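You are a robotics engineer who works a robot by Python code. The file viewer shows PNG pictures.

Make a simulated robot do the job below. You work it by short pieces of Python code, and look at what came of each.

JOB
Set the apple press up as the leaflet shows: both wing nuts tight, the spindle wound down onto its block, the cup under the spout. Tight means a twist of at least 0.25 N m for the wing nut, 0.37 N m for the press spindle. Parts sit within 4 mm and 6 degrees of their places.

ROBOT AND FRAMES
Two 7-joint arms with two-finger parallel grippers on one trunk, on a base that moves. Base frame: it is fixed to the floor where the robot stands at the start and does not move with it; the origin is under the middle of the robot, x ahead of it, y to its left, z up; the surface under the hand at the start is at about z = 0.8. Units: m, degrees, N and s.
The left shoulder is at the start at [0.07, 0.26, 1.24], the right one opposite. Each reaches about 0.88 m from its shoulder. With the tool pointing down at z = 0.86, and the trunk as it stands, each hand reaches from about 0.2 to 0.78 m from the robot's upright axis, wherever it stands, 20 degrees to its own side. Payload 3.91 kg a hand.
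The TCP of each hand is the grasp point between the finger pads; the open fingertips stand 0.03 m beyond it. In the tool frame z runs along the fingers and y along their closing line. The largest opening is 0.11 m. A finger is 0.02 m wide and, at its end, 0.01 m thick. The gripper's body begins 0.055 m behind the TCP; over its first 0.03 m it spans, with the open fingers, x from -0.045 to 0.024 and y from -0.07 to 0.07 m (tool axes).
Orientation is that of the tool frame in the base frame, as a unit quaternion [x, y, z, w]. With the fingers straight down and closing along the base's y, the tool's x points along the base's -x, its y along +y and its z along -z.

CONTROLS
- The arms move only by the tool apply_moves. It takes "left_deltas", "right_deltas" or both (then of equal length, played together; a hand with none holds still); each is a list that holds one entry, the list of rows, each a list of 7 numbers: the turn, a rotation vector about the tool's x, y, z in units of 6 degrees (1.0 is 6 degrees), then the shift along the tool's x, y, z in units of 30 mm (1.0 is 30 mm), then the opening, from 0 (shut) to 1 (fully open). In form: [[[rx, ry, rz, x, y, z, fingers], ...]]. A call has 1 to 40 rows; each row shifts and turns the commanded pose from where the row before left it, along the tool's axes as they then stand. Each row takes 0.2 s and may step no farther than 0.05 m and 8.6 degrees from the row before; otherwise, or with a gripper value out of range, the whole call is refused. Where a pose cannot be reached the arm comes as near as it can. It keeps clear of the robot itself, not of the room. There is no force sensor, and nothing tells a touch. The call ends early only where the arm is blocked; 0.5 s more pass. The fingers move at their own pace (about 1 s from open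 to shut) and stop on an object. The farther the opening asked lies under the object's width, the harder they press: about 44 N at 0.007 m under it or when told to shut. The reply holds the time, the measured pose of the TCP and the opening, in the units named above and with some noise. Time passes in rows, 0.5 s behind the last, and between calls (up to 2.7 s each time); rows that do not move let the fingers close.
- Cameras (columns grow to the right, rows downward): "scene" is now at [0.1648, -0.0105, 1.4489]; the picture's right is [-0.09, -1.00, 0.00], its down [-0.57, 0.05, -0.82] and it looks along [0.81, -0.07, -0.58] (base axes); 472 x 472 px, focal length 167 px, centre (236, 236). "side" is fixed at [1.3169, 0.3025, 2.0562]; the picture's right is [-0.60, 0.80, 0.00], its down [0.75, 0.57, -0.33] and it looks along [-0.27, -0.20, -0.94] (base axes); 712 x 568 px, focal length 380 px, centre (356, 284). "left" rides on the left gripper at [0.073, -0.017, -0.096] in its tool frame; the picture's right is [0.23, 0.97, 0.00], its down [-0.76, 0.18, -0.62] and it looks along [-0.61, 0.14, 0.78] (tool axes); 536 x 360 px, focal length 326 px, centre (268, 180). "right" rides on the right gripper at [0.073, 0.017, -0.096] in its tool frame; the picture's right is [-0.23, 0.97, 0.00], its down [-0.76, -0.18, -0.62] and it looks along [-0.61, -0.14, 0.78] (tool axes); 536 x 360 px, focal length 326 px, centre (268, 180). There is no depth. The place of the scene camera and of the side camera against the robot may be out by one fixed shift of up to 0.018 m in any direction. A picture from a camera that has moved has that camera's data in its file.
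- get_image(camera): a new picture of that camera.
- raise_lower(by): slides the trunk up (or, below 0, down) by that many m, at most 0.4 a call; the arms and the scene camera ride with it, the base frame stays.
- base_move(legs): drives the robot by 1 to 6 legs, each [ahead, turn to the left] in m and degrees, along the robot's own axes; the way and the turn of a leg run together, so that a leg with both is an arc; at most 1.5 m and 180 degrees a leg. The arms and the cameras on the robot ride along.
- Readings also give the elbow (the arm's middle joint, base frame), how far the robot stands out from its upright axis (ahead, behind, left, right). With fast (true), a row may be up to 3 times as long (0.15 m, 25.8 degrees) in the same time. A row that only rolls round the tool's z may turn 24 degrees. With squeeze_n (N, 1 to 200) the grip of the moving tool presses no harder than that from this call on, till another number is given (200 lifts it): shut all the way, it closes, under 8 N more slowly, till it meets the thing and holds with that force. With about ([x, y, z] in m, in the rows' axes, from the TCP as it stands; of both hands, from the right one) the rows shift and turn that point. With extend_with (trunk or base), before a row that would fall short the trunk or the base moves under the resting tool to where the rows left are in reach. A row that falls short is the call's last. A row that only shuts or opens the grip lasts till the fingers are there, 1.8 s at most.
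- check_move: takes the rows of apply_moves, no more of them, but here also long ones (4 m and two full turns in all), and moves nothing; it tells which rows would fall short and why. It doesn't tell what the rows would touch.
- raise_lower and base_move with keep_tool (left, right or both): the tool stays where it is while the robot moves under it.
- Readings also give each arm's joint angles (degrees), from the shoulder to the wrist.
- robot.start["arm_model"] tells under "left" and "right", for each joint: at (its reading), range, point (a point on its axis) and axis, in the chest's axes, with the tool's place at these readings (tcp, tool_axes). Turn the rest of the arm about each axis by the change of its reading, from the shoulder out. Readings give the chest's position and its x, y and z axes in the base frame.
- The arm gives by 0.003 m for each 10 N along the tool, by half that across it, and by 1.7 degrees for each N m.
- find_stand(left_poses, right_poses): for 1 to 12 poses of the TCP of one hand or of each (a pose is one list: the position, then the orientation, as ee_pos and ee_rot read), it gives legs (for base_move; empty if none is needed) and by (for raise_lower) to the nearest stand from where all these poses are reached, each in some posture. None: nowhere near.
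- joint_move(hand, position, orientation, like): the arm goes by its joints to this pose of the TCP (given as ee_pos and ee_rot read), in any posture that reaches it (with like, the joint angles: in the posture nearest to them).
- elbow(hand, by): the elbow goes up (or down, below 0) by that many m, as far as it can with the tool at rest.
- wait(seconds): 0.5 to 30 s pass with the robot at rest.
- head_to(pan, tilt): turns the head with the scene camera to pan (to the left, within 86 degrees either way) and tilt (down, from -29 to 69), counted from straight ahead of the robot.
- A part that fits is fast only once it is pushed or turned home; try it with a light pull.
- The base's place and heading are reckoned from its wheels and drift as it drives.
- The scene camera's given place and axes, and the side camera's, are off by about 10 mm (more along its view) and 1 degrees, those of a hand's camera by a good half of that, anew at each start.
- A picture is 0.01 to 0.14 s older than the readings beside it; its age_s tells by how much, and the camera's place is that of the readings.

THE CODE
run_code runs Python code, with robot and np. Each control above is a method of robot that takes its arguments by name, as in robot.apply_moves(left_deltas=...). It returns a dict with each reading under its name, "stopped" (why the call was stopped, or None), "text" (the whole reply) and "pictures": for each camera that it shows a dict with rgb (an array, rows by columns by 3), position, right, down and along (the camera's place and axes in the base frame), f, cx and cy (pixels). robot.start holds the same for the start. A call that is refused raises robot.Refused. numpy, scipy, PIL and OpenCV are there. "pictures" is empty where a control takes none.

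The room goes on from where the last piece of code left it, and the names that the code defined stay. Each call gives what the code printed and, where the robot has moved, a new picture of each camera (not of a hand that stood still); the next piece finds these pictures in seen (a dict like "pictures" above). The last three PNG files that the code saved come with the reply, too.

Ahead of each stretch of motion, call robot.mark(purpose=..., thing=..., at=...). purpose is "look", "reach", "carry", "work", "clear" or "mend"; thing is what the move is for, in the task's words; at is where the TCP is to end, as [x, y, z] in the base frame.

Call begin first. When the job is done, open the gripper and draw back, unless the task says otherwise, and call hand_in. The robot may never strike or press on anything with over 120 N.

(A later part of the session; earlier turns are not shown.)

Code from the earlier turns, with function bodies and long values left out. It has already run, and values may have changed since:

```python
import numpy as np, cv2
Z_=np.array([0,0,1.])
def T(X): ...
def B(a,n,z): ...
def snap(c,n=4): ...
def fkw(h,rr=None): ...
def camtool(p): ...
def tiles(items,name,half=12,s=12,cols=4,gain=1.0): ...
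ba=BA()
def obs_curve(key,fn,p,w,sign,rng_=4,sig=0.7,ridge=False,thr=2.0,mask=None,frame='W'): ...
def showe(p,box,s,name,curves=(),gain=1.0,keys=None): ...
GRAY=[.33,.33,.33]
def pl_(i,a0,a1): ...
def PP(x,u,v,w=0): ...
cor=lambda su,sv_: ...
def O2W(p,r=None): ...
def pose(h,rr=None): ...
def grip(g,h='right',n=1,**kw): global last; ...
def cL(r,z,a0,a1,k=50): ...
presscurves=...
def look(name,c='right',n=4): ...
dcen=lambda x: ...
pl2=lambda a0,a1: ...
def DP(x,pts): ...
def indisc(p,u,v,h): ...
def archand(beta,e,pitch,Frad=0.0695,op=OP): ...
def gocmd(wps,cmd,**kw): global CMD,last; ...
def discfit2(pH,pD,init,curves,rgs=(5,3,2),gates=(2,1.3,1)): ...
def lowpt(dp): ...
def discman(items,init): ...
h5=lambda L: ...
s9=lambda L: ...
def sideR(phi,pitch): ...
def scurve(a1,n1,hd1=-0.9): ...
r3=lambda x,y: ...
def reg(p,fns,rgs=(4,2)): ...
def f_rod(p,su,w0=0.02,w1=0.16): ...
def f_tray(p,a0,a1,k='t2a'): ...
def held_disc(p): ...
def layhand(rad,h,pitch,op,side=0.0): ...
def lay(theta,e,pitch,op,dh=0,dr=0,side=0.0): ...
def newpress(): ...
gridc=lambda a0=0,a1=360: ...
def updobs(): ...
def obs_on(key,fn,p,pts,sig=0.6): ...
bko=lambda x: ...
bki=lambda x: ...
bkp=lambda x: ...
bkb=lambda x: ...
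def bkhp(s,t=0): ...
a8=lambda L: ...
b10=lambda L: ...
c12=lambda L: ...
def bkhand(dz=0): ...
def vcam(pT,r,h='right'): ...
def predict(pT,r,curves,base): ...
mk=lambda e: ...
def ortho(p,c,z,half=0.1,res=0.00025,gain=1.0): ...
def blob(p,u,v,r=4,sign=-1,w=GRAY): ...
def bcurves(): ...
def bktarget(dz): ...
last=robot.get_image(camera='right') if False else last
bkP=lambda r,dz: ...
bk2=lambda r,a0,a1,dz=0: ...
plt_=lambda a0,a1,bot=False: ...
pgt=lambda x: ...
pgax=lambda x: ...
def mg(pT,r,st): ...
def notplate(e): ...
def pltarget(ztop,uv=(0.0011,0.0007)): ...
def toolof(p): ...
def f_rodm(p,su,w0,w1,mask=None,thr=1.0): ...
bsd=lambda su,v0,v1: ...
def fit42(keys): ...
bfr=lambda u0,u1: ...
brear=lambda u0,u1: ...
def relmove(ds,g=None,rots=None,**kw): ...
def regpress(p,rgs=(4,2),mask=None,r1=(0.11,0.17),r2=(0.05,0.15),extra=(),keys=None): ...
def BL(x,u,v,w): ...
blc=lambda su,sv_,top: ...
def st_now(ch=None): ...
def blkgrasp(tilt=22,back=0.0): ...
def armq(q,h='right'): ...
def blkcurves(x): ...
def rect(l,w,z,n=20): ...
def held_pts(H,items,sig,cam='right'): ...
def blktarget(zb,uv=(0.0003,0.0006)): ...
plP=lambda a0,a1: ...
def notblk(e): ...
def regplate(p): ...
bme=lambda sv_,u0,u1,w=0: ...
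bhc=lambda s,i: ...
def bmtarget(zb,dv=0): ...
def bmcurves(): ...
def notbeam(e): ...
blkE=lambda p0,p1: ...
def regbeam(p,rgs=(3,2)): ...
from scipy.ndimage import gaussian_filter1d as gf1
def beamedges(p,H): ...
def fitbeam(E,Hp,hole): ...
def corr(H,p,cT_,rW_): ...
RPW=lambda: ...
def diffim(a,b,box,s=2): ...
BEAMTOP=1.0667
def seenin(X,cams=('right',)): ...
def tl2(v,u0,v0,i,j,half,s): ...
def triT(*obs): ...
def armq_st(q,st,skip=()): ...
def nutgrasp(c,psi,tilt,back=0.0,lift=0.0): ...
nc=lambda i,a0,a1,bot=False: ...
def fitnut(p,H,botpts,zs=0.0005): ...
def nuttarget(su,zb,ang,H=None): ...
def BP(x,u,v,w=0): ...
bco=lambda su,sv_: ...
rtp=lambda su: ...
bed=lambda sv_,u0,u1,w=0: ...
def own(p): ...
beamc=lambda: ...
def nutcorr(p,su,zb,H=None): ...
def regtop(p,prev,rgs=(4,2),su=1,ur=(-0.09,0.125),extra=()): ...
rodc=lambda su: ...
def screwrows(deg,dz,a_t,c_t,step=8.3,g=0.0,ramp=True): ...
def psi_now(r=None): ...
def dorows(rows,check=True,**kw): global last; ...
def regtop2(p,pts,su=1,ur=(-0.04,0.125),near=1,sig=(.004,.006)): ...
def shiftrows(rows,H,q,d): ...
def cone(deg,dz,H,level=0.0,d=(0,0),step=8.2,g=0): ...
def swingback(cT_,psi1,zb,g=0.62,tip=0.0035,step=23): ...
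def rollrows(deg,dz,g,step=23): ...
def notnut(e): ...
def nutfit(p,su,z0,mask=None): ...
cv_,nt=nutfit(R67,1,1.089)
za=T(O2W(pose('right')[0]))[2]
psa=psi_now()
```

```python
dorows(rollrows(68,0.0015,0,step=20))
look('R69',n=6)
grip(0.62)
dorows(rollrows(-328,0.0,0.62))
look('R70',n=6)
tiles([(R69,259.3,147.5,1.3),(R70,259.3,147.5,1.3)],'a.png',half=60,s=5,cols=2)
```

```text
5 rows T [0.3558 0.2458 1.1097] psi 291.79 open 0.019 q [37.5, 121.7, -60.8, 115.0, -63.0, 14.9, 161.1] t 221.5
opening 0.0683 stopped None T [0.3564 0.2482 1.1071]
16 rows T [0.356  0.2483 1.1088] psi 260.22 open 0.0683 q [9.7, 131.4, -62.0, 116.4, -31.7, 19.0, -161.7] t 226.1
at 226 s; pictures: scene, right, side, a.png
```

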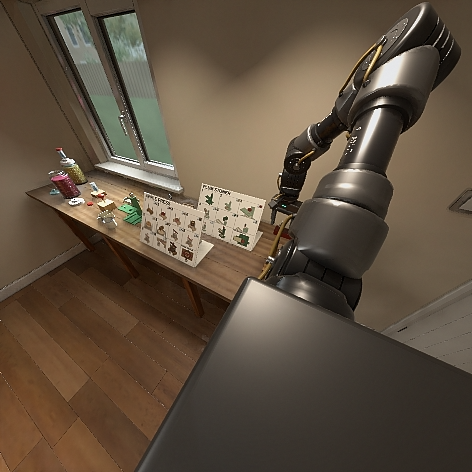

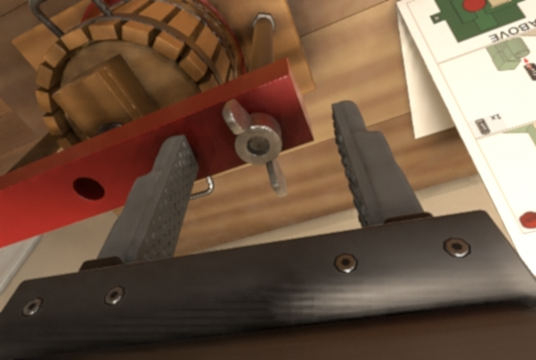

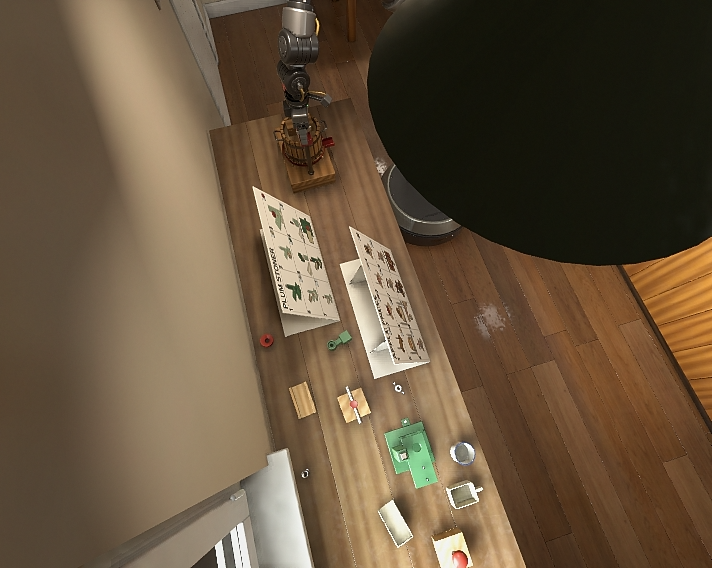

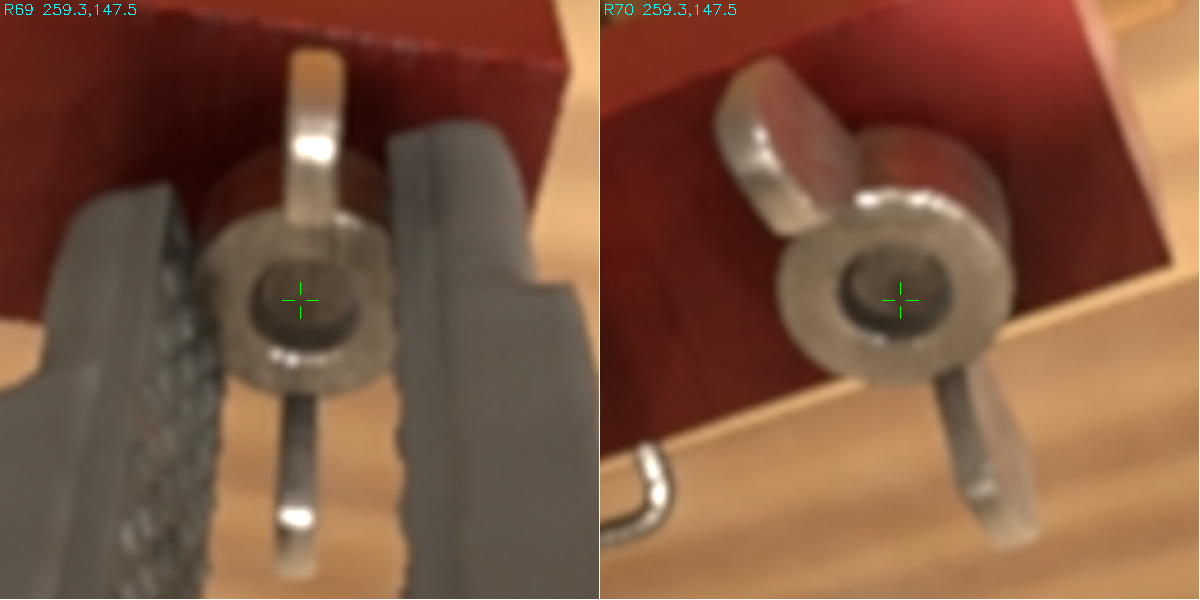

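```python
regtop2(R70,[(lambda x:BP(x,0,0),89,188),(bco(1,1),313.5,140.5),(cor(1,1),313,88)],near=-1)
cv_,nt=nutfit(R70,1,1.085)
showe(R70,(20,20,340,240),3.5,'a.png',cv_+[beamc(),presscurves(ba.x)[0],pl2(0.38,0.7)(ba.x),rodc(1)[24:]],gain=1.3)
tiles([(R68,259.3,147.5,0.9),(R69,259.3,147.5,1.8),(R70,258.3,145,1.8)],'b.png',half=18,s=12,cols=3)
```

```text
rms {'man0@R70': 0.5, 'man1@R70': 0.5, 'man2@R70': 1.6, 'bedr@R70': 0.3, 'bedf@R70': 0.6, 'bhc@R70': 0.3, 'bend@R70': 0.2, 'bk2i@R70': 0.4}
vR70 [ 0.0001  0.0014  0.0002 -0.0025  0.0026  0.0021] +- [0.0005 0.0005 0.0004 0.0024 0.0028 0.0015]
rms {'man0@R70': 0.5, 'man1@R70': 0.5, 'man2@R70': 1.9, 'bedr@R70': 0.3, 'bedf@R70': 0.7, 'bhc@R70': 0.3, 'bend@R70': 0.2, 'bk2i@R70': 0.4, 'nto@R70': 0.6, 'nti@R70': 0.3}
ntz [ 0.0001 -0.0004  1.0867] +- [0.0002 0.0003 0.0005]
nut top in tool [ 0.0022 -0.0002  0.0212] up in tool [-0.005   0.0008 -1.    ] gap under nut 0.007638120699462236
at 226 s; pictures: a.png, b.png
```

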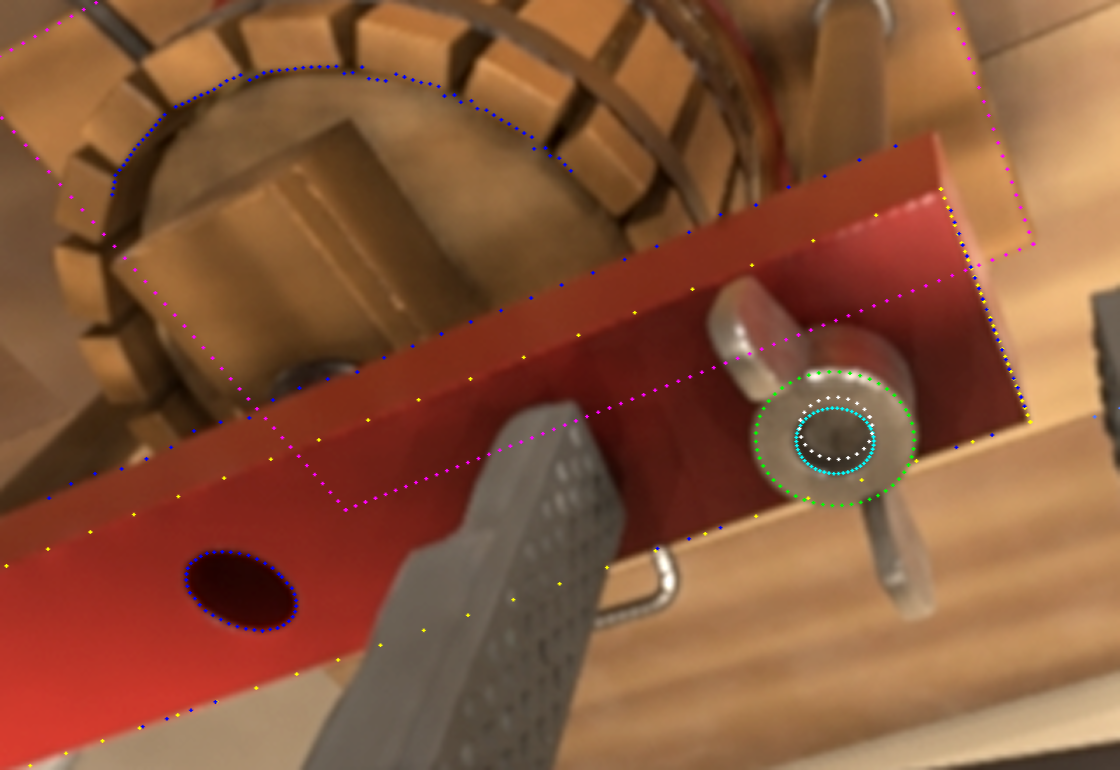

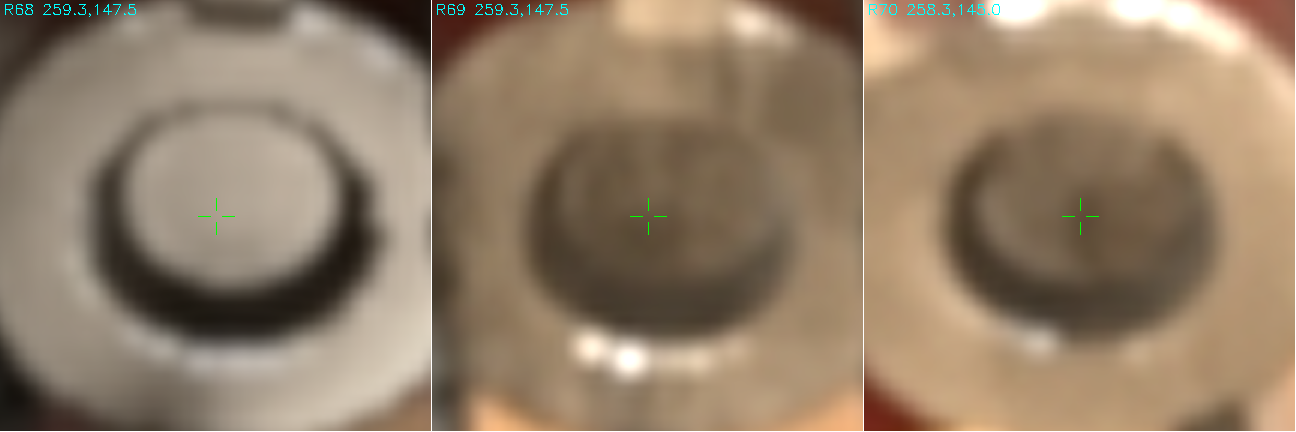

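```python
dorows([[0,0,0,0.001/0.03,0,0,0.4]]);grip(0)
za=T(O2W(pose('right')[0]))[2]
dorows(rollrows(330,-0.002,0,step=22))
print('dz',T(O2W(pose('right')[0]))[2]-za)
look('R71',n=6)
grip(0.62)
dorows(rollrows(-222,0.0,0.62))
look('R72',n=6)
tiles([(R71,259.3,147.5,1.3),(R72,259.3,147.5,1.3)],'a.png',half=60,s=5,cols=2)
```

```text
1 rows T [0.3565 0.2464 1.108 ] psi 259.92 open 0.0441 q [9.8, 131.3, -61.9, 116.7, -31.8, 18.9, -161.2] t 227.0
opening 0.0192 stopped None T [0.3552 0.2459 1.1071]
16 rows T [0.3557 0.2465 1.1063] psi 290.01 open 0.0188 q [37.2, 121.6, -60.9, 115.3, -62.7, 14.3, 163.2] t 232.2
dz -0.0008039512330835219
opening 0.0681 stopped None T [0.3562 0.247  1.107 ]
11 rows T [0.3559 0.2454 1.1061] psi 151.99 open 0.0681 q [18.7, 127.8, -60.5, 116.5, -43.2, 17.3, -55.2] t 236.3
at 236 s; pictures: scene, right, side, a.png
```

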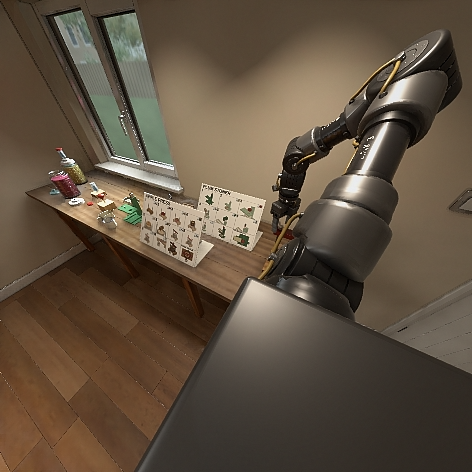

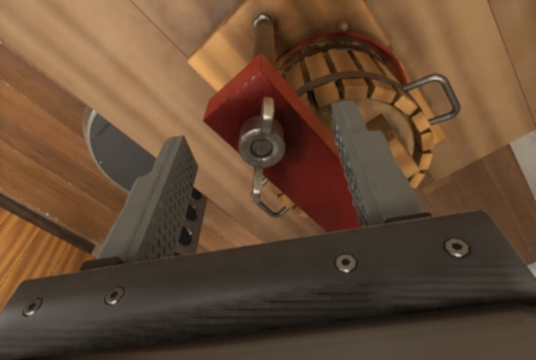

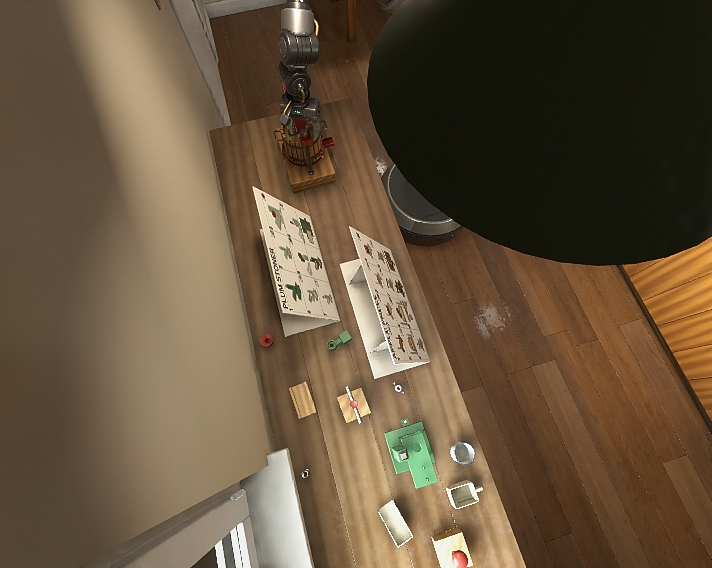

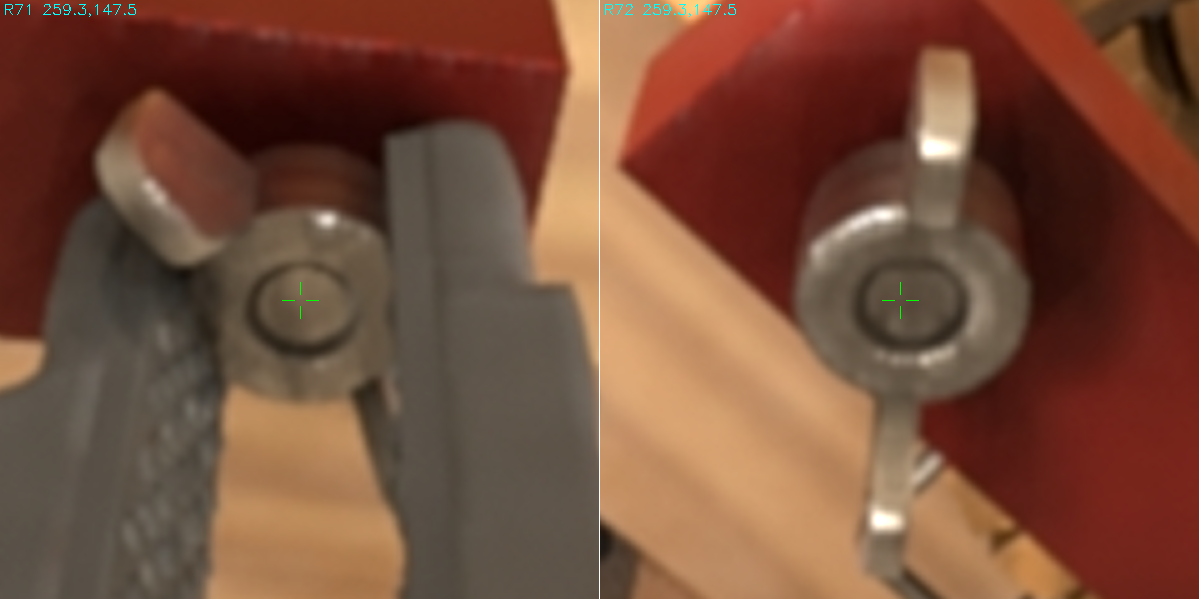

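```python
regtop2(R72,[(bco(1,1),258.3,70.5),(bco(1,-1),203.5,120),(cor(1,-1),188,62.5)],ur=(0.03,0.125))
cv_,nt=nutfit(R72,1,1.084)
showe(R72,(150,20,400,220),4,'a.png',cv_+[beamc(),presscurves(ba.x)[0],pl_(0,0.38,0.7)(ba.x)],gain=1.3)
```

```text
none bhc@R72
none bhc@R72
rms {'man0@R72': 1.4, 'man1@R72': 0.8, 'man2@R72': 0.1, 'bedr@R72': 0.2, 'bedf@R72': 0.5, 'bend@R72': 0.5, 'bk2i@R72': 0.6}
vR72 [ 0.0028 -0.0003 -0.002  -0.0029 -0.0039 -0.002 ] +- [0.0005 0.0005 0.0006 0.0028 0.0024 0.0025]
rms {'man0@R72': 1.6, 'man1@R72': 0.9, 'man2@R72': 0.8, 'bedr@R72': 0.2, 'bedf@R72': 0.6, 'bend@R72': 0.5, 'bk2i@R72': 0.6, 'nto@R72': 0.7, 'nti@R72': 0.6}
ntz [0.0002 0.0005 1.085 ] +- [0.0002 0.0002 0.0005]
nut top in tool [0.0007 0.0009 0.0206] up in tool [-0.0065  0.0057 -1.    ] gap under nut 0.005920713459898863
at 236 s; pictures: a.png
```

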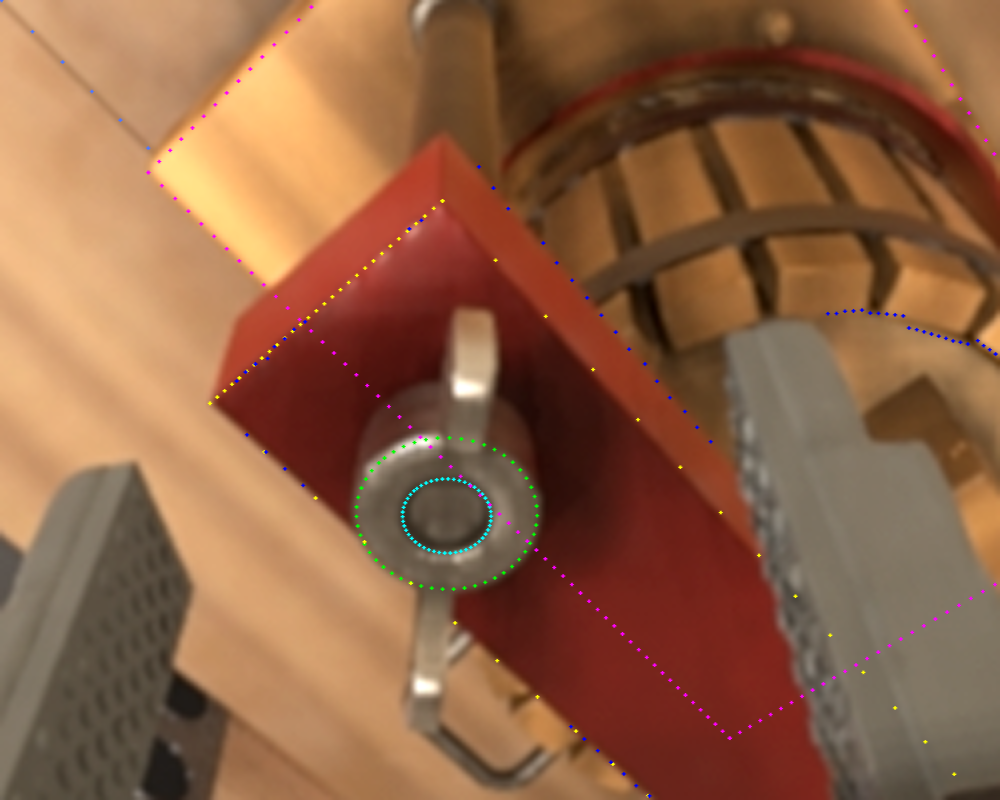

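```python
PITCH=0.0015
def stroke(deg,sq=15,segs=2,dx=(0,0,0),names=None,g_pre=0.4):
    dorows([[0,0,0,dx[0]/0.03,dx[1]/0.03,dx[2]/0.03,g_pre]]);grip(0,squeeze_n=sq);o0=last['right_opening'];pics=[snap('right',2)]
    for i in range(segs):
        dorows(rollrows(deg/segs,-PITCH*deg/segs/360,0,step=22));pics.append(snap('right',2))
        if last['right_opening']>o0+0.0015: print('WINGS PUSH THE FINGERS');return pics,False
    return pics,True
def strip(pics,name,half=55,s=3):
    tiles([(dict(p,name=str(i)),259.3,147.5,1.3) for i,p in enumerate(pics)],name,half=half,s=s,cols=min(len(pics),4))
pics,ok=stroke(225,dx=(0,0.0005,-0.0005))
if ok:
    grip(0.62);dorows(rollrows(-335,0,0.62))
    p2,ok=stroke(335,segs=2);pics+=p2
strip(pics,'a.png')
```

```text
1 rows T [0.3572 0.2466 1.1067] psi 152.0 open 0.0443 q [18.6, 127.7, -60.3, 116.2, -43.3, 17.5, -55.3] t 237.3
opening 0.0191 stopped None T [0.3569 0.2466 1.1073]
7 rows T [0.356  0.2466 1.1068] psi 39.53 open 0.0191 q [28.4, 124.4, -60.2, 115.8, -54.0, 15.7, 55.2] t 241.3
7 rows T [0.3563 0.2454 1.1063] psi 287.0 open 0.0191 q [37.2, 121.4, -60.9, 115.2, -62.9, 14.3, 166.2] t 243.0
opening 0.0683 stopped None T [0.3566 0.2464 1.1061]
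16 rows T [0.3571 0.2456 1.1053] psi 261.93 open 0.0683 q [9.1, 131.1, -61.7, 116.8, -31.5, 18.5, -162.9] t 247.7
1 rows T [0.3566 0.2462 1.106 ] psi 262.13 open 0.0441 q [9.1, 131.2, -61.8, 116.7, -31.5, 18.6, -163.2] t 249.4
opening 0.0206 stopped None T [0.3563 0.246  1.106 ]
9 rows T [0.356  0.2471 1.1057] psi 94.23 open 0.0187 q [24.3, 125.9, -60.8, 115.8, -48.7, 16.8, 1.0] t 253.9
9 rows T [0.3566 0.2458 1.1042] psi 286.6 open 0.0187 q [37.3, 121.2, -61.1, 115.0, -62.9, 14.3, 166.5] t 256.1
at 256 s; pictures: scene, right, side, a.png
```

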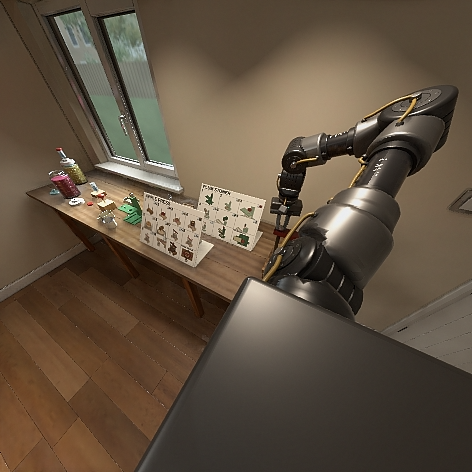

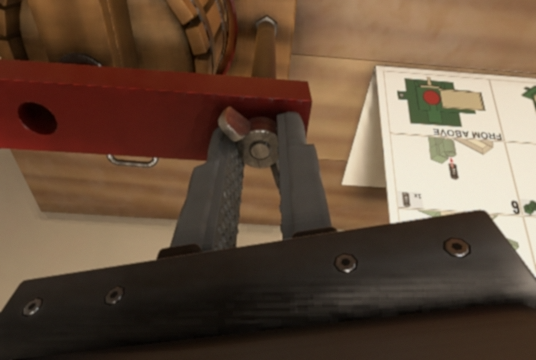

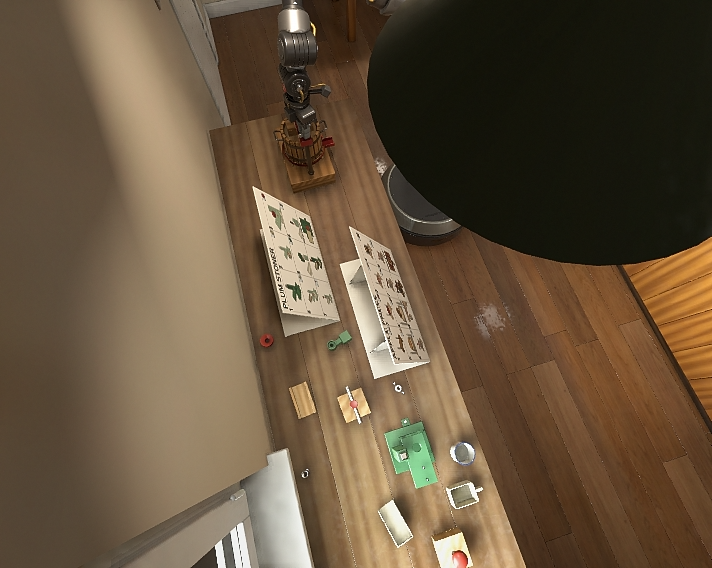

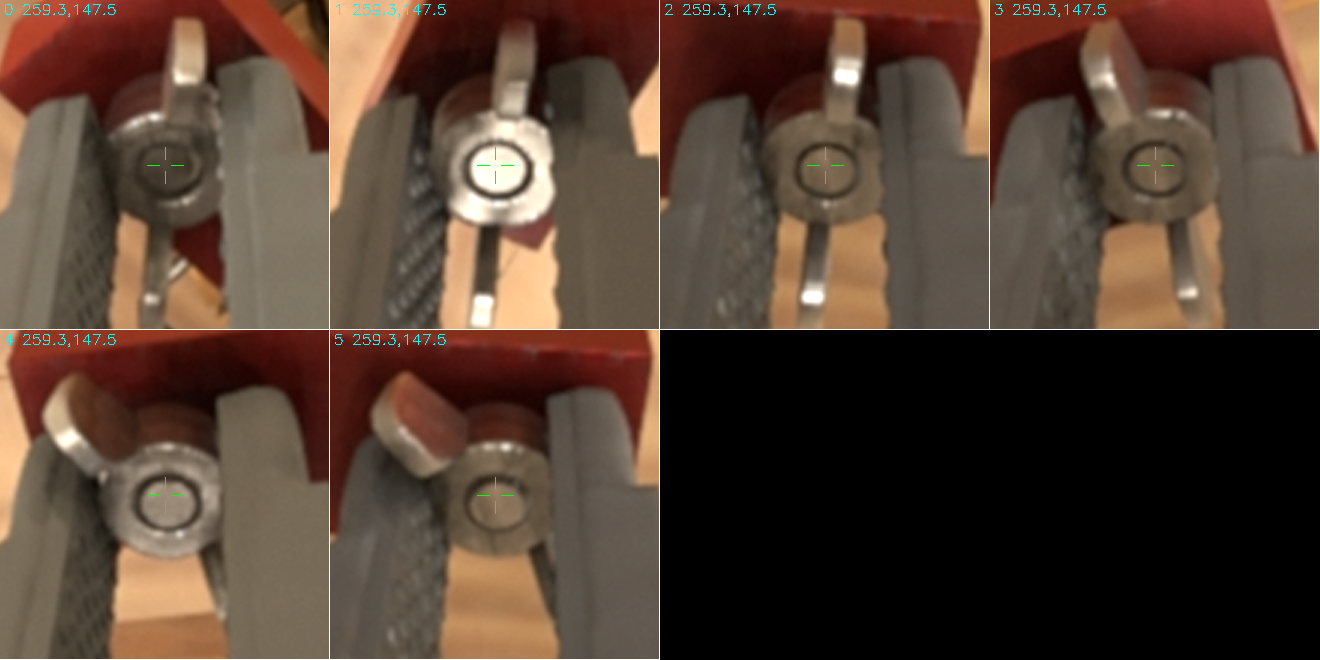

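```python
grip(0.62);dorows(rollrows(-227.5,0,0.62))
look('R73',n=6)
regtop2(R73,[(bco(1,1),259,70),(bco(1,-1),204,118)],ur=(0.03,0.125),sig=(.003,.004))
cv_,nt=nutfit(R73,1,1.083)
showe(R73,(150,20,400,220),4,'a.png',cv_+[beamc(),presscurves(ba.x)[0],pl_(0,0.38,0.7)(ba.x),rodc(1)[24:]],gain=1.3)
```

```text
opening 0.0683 stopped None T [0.3569 0.2459 1.105 ]
11 rows T [0.3568 0.2466 1.1045] psi 154.41 open 0.0683 q [18.4, 127.6, -60.7, 116.2, -42.7, 17.2, -57.7] t 259.6
none bhc@R73
none bhc@R73
rms {'man0@R73': 3.3, 'man1@R73': 3.1, 'bedr@R73': 0.2, 'bedf@R73': 0.7, 'bend@R73': 0.5, 'bk2i@R73': 0.7}
vR73 [ 0.0028 -0.0009 -0.0007  0.0022 -0.0009 -0.0003] +- [0.0005 0.0005 0.0006 0.003  0.0027 0.0026]
rms {'man0@R73': 3.3, 'man1@R73': 3.2, 'bedr@R73': 0.2, 'bedf@R73': 0.8, 'bend@R73': 0.5, 'bk2i@R73': 0.7, 'nto@R73': 0.7, 'nti@R73': 0.7}
ntz [0.0004 0.0004 1.083 ] +- [0.0002 0.0002 0.0005]
nut top in tool [0.0008 0.0004 0.02  ] up in tool [-0.0029  0.006  -1.    ] gap under nut 0.003870529462612904
at 260 s; pictures: scene, right, side, a.png
```

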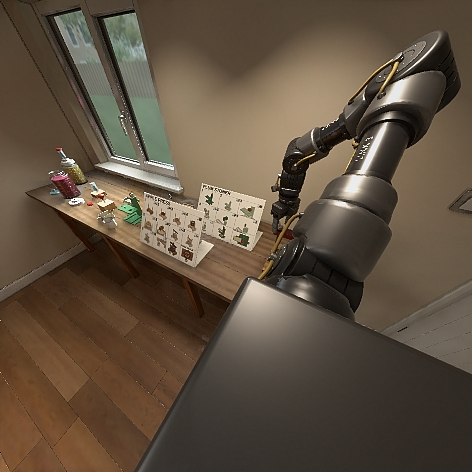

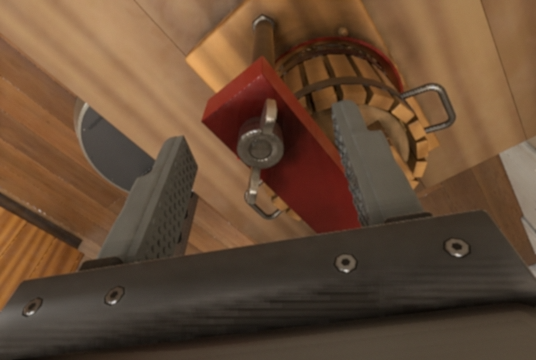

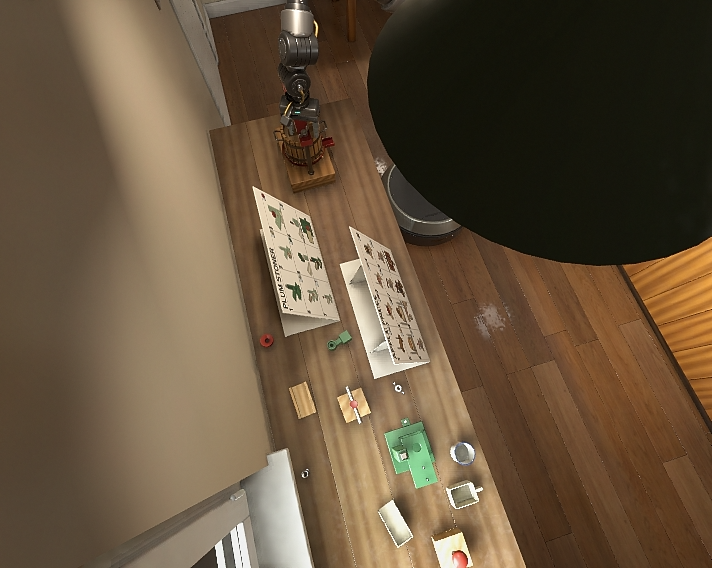

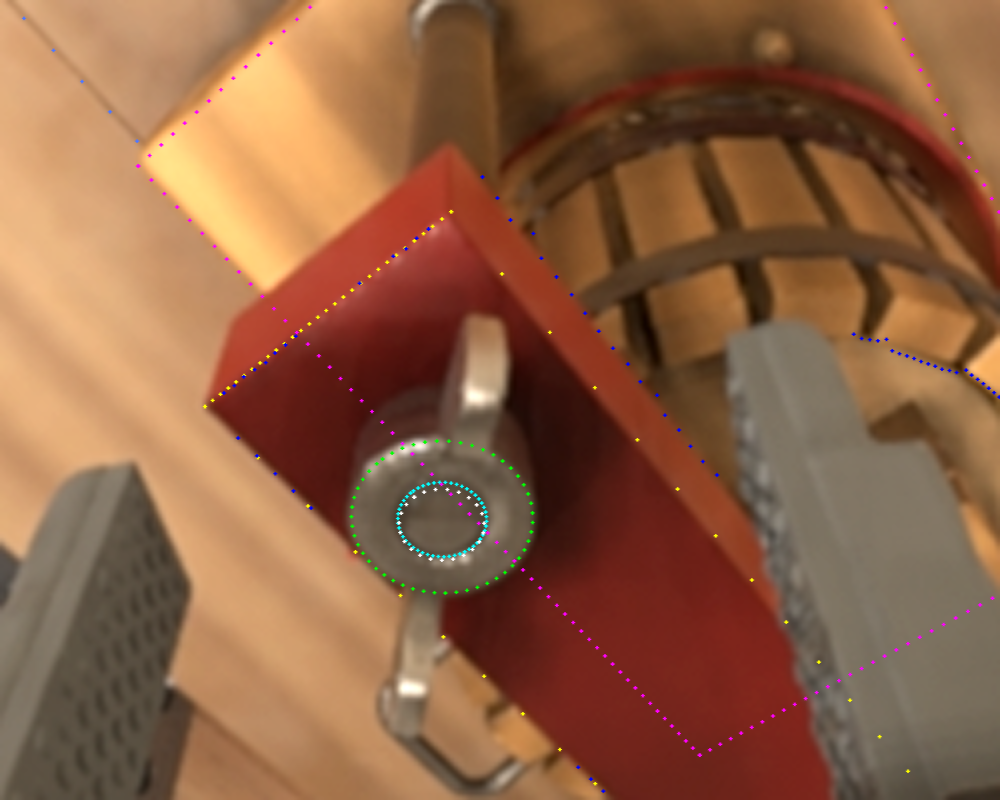

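```python
pics,ok=stroke(227,dx=(0,0.0002,-0.0003),g_pre=0.3)
if ok:
    grip(0.62);dorows(rollrows(-315,0,0.62))
    p2,ok=stroke(315,segs=3,g_pre=0.3);pics+=p2
strip(pics,'a.png')
```

```text
1 rows T [0.3567 0.2473 1.1045] psi 154.54 open 0.0342 q [18.4, 127.6, -60.7, 116.1, -42.7, 17.4, -57.9] t 262.1
opening 0.019 stopped None T [0.3567 0.2469 1.1039]
7 rows T [0.3562 0.2466 1.1044] psi 40.53 open 0.019 q [28.4, 124.2, -60.7, 115.8, -53.4, 15.5, 54.2] t 265.8
7 rows T [0.3564 0.246  1.104 ] psi 287.12 open 0.019 q [37.1, 121.2, -61.2, 114.9, -62.6, 14.4, 165.9] t 267.5
opening 0.0684 stopped None T [0.3564 0.2468 1.1041]
15 rows T [0.3559 0.2464 1.1024] psi 242.48 open 0.0684 q [10.3, 130.3, -61.5, 116.7, -33.3, 18.0, -143.8] t 272.9
1 rows T [0.3559 0.2466 1.1027] psi 242.61 open 0.035 q [10.3, 130.3, -61.5, 116.6, -33.3, 18.2, -144.0] t 275.2
opening 0.0189 stopped None T [0.3559 0.2466 1.104 ]
6 rows T [0.3559 0.2472 1.1035] psi 137.37 open 0.0189 q [20.1, 127.0, -60.9, 116.1, -44.2, 16.9, -41.1] t 278.4
6 rows T [0.3557 0.2467 1.1039] psi 32.45 open 0.0189 q [29.2, 123.9, -60.9, 115.6, -54.0, 15.6, 62.0] t 279.9
6 rows T [0.356  0.2463 1.1034] psi 287.26 open 0.0189 q [37.3, 121.1, -61.4, 115.0, -62.6, 14.1, 165.8] t 281.4
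at 281 s; pictures: scene, right, side, a.png
```

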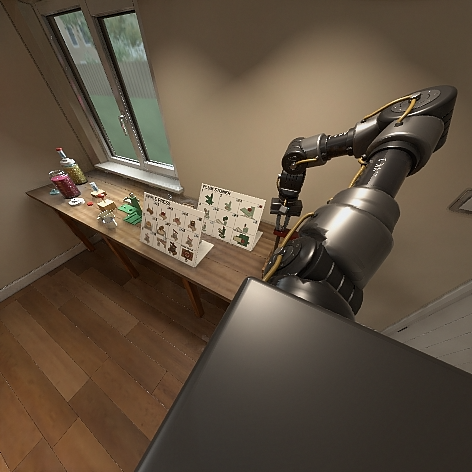

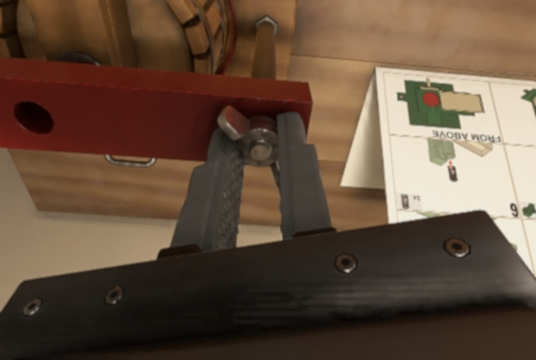

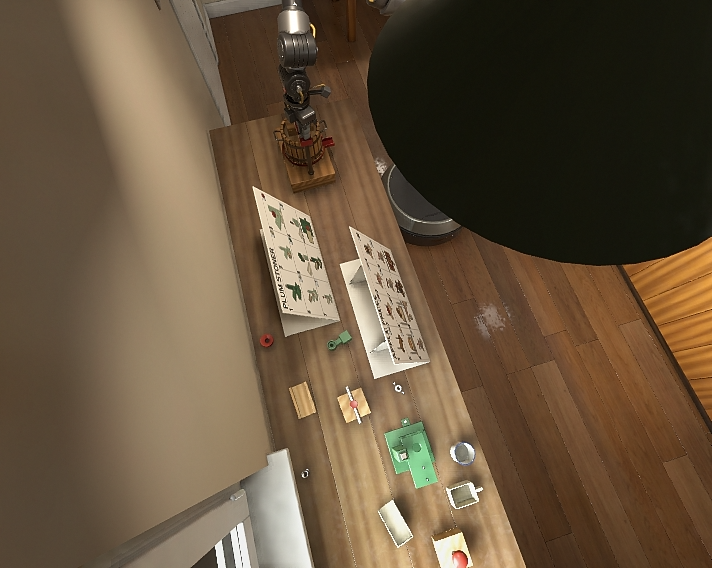

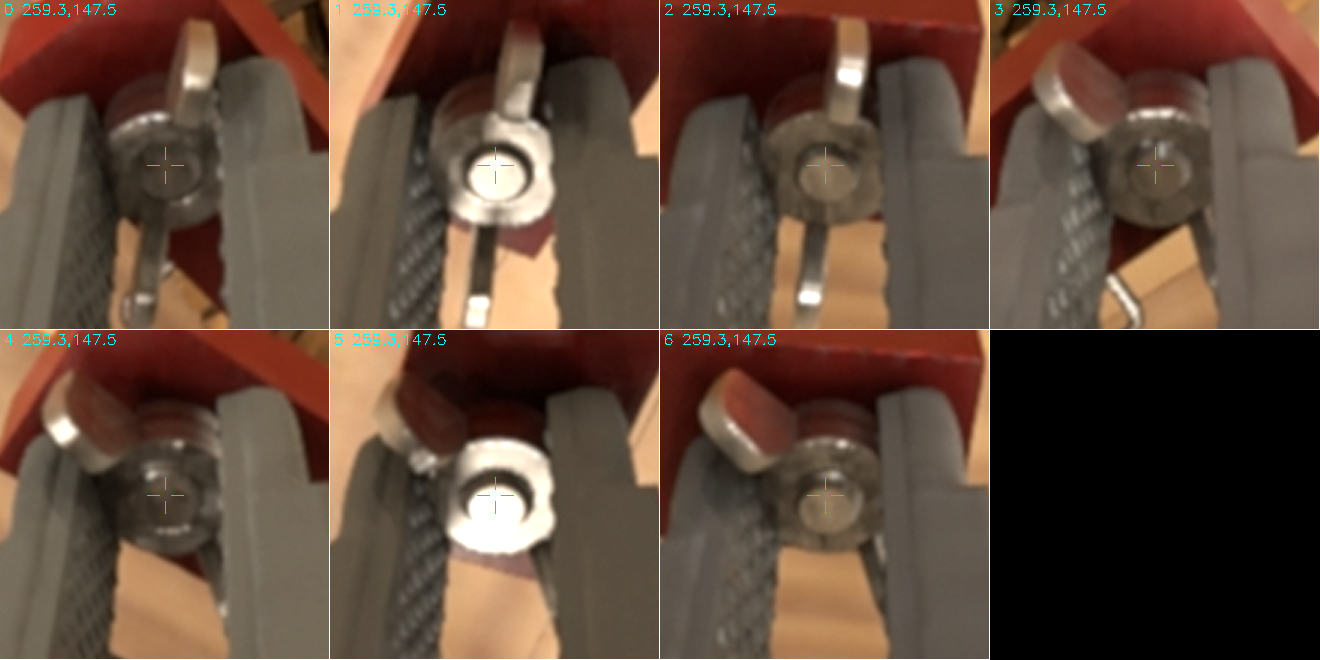

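```python
grip(0.62);dorows(rollrows(-227,0,0.62))
look('R74',n=6)
regtop2(R74,[(bco(1,1),263,73),(bco(1,-1),201,121.5)],ur=(0.03,0.125),sig=(.003,.004))
for k in('man0@R74','man1@R74'): ba.obs.pop(k)
cv_,nt=nutfit(R74,1,1.081)
showe(R74,(150,20,400,220),4,'a.png',cv_+[beamc(),presscurves(ba.x)[0],pl_(0,0.38,0.7)(ba.x),rodc(1)[24:]],gain=1.3)
```

```text
opening 0.0684 stopped None T [0.3564 0.2468 1.103 ]
11 rows T [0.3568 0.2469 1.1034] psi 154.32 open 0.0684 q [18.2, 127.4, -60.8, 116.1, -42.4, 17.2, -57.6] t 285.0
none bhc@R74
none bhc@R74
rms {'man0@R74': 1.7, 'man1@R74': 1.7, 'bedr@R74': 0.2, 'bedf@R74': 0.6, 'bend@R74': 0.7, 'bk2i@R74': 0.7}
vR74 [ 0.0005 -0.0014 -0.0012  0.0017 -0.0011 -0.0001] +- [0.0005 0.0005 0.0006 0.003  0.0027 0.0026]
rms {'bedr@R74': 0.3, 'bedf@R74': 0.6, 'bend@R74': 0.7, 'bk2i@R74': 0.7, 'nto@R74': 0.8, 'nti@R74': 0.7}
ntz [0.0003 0.0002 1.0805] +- [0.0002 0.0002 0.0005]
nut top in tool [ 0.0001 -0.0001  0.021 ] up in tool [-0.0044  0.0033 -1.    ] gap under nut 0.0013699033140042172
at 285 s; pictures: scene, right, side, a.png
```

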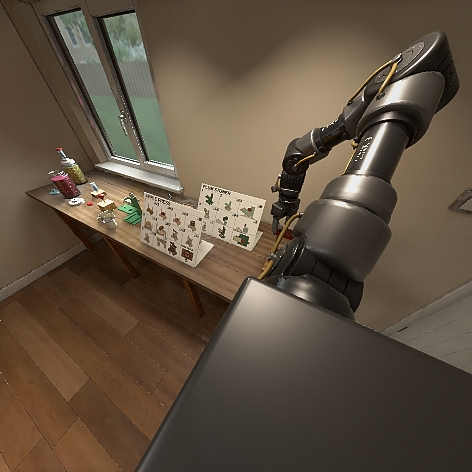

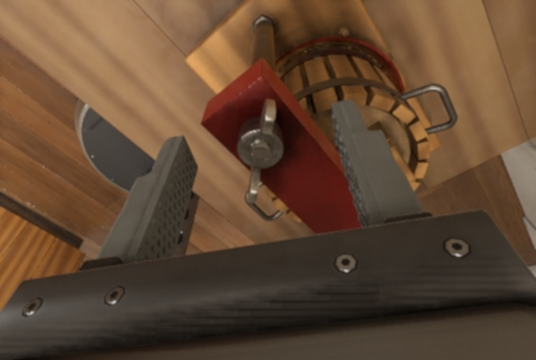

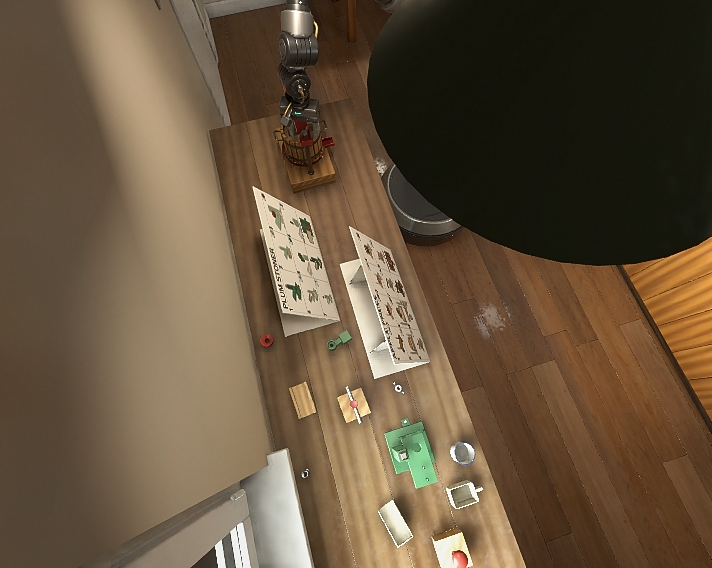

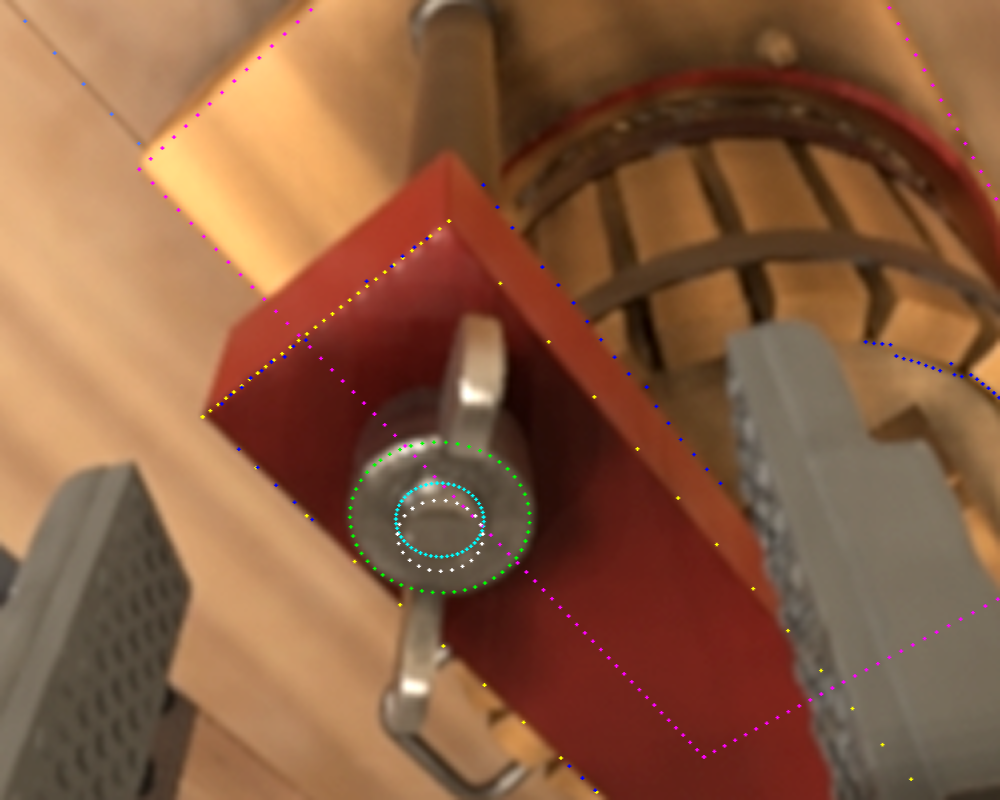

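```python
def wingx(p):
    a=p['rgb'][103:112,218:292].astype(float);w=np.clip((a[...,1]+a[...,2])/2/(a[...,0]+5)-0.5,0,None);w=w.sum(0);i=np.argmax(gf1(w,3));return 218+i,round(float(w.max()),2)
print([wingx(p) for p in pics],wingx(R74))
def creep(total,seg_,pics,ps0,lim=6):
    o0=last['right_opening'];x0=wingx(pics[-1])[0];done=0
    while done<total-1:
        d=min(seg_,total-done);dorows(rollrows(d,-PITCH*d/360,0,step=19));done+=d;pics.append(snap('right',2))
        lag=((psi_now()-(ps0-done))+180)%360-180;print('   lag',round(lag,2),'wing',wingx(pics[-1]))
        if last['right_opening']>o0+0.0008 or abs(wingx(pics[-1])[0]-x0)>lim: print('SEATING');return False
    return True
dorows([[0,0,0,-0.0002/0.03,0,-0.0003/0.03,0.3]]);grip(0,squeeze_n=15);pics=[snap('right',2)];PS0=psi_now();print(wingx(pics[0]))
ok=creep(227,38,pics,PS0)
strip(pics,'a.png')
```

```text
[(np.int64(271), 1.21), (np.int64(218), 1.44), (np.int64(268), 1.12), (np.int64(226), 0.03), (np.int64(226), 0.46), (np.int64(218), 1.52), (np.int64(218), 0.0)] (np.int64(270), 1.42)
1 rows T [0.3565 0.2468 1.1032] psi 154.54 open 0.0355 q [18.3, 127.4, -60.9, 116.1, -42.4, 17.2, -57.8] t 287.5
opening 0.0192 stopped None T [0.3563 0.2463 1.1032]
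(np.int64(271), 1.27)
3 rows T [0.3559 0.2474 1.1027] psi 116.39 open 0.0192 q [21.8, 126.3, -60.9, 115.9, -46.1, 16.8, -20.5] t 290.1
   lag -0.13 wing (np.int64(270), 1.26)
3 rows T [0.3554 0.2473 1.1025] psi 78.16 open 0.0192 q [25.1, 125.1, -60.8, 115.7, -49.8, 16.2, 17.0] t 291.0
   lag -0.36 wing (np.int64(266), 1.62)
3 rows T [0.3553 0.247  1.1025] psi 40.36 open 0.0192 q [28.3, 124.1, -61.0, 115.6, -53.1, 15.6, 54.2] t 291.9
   lag -0.16 wing (np.int64(218), 1.44)
SEATING
at 292 s; pictures: scene, right, side, a.png
```

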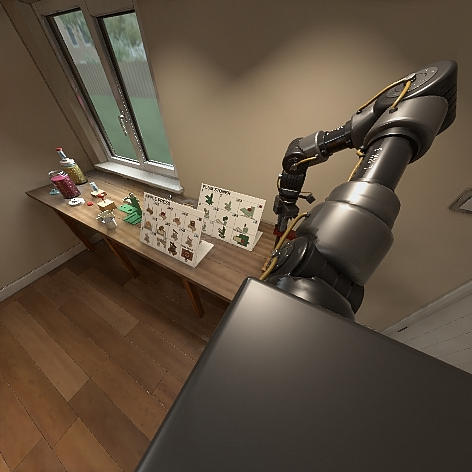

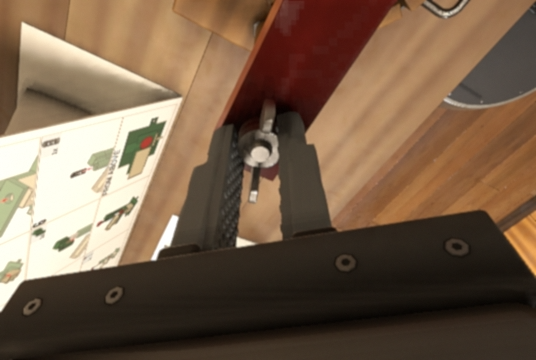

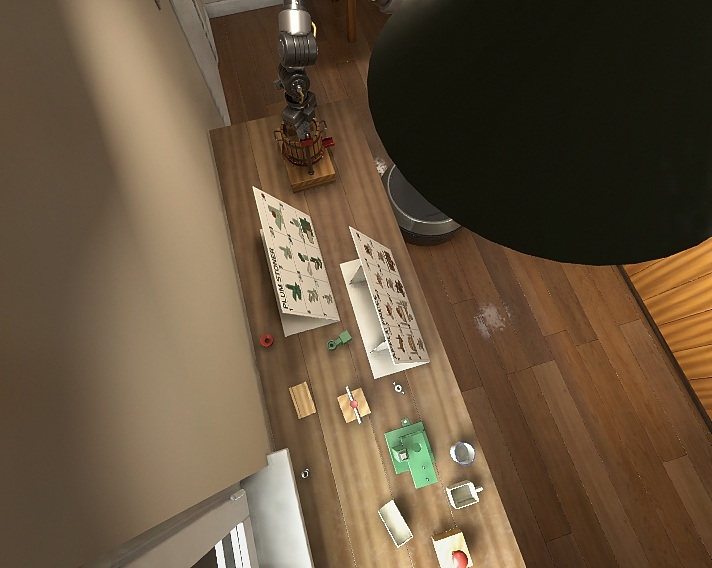

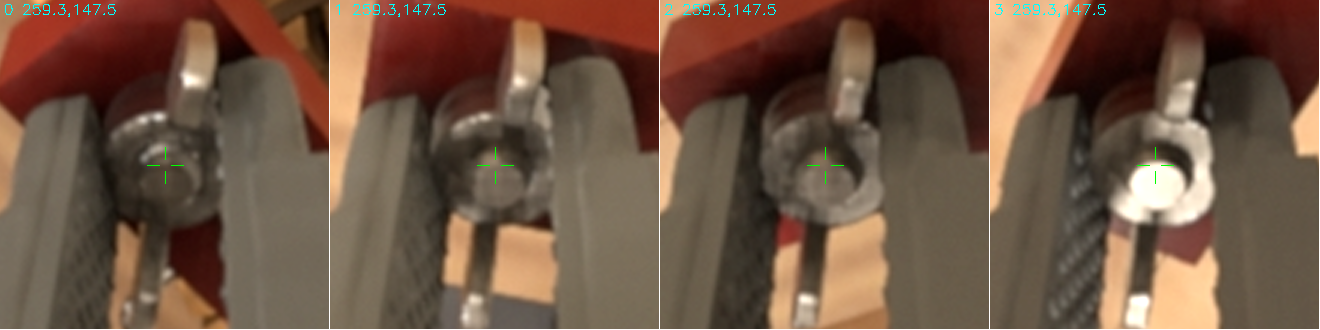

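```python
def wingx(p,x0=245):
    a=p['rgb'][103:112,x0:285].astype(float);w=np.clip((a[...,1]+a[...,2])/2/(a[...,0]+5)-0.5,0,None);w=w.sum(0);i=np.argmax(gf1(w,3));return x0+int(i),round(float(w.max()),2)
print([wingx(p) for p in pics])
pics=pics[-1:];ok=creep(113,38,pics,PS0-114)
strip(pics,'a.png')
```

```text
[(271, 1.27), (270, 1.26), (266, 1.62), (270, 0.92)]
3 rows T [0.3548 0.2458 1.1023] psi 2.23 open 0.0192 q [31.6, 123.1, -61.2, 115.8, -56.4, 14.7, 92.0] t 292.9
   lag -0.29 wing (270, 1.24)
3 rows T [0.3553 0.2459 1.102 ] psi 324.75 open 0.0192 q [34.1, 121.9, -61.0, 115.2, -59.8, 14.5, 128.9] t 293.8
   lag 0.22 wing (266, 0.96)
3 rows T [0.3559 0.2464 1.101 ] psi 287.15 open 0.0198 q [37.4, 121.3, -61.8, 115.2, -62.0, 13.8, 166.0] t 294.9
   lag -0.37 wing (245, 0.11)
SEATING
at 295 s; pictures: scene, right, side, a.png
```

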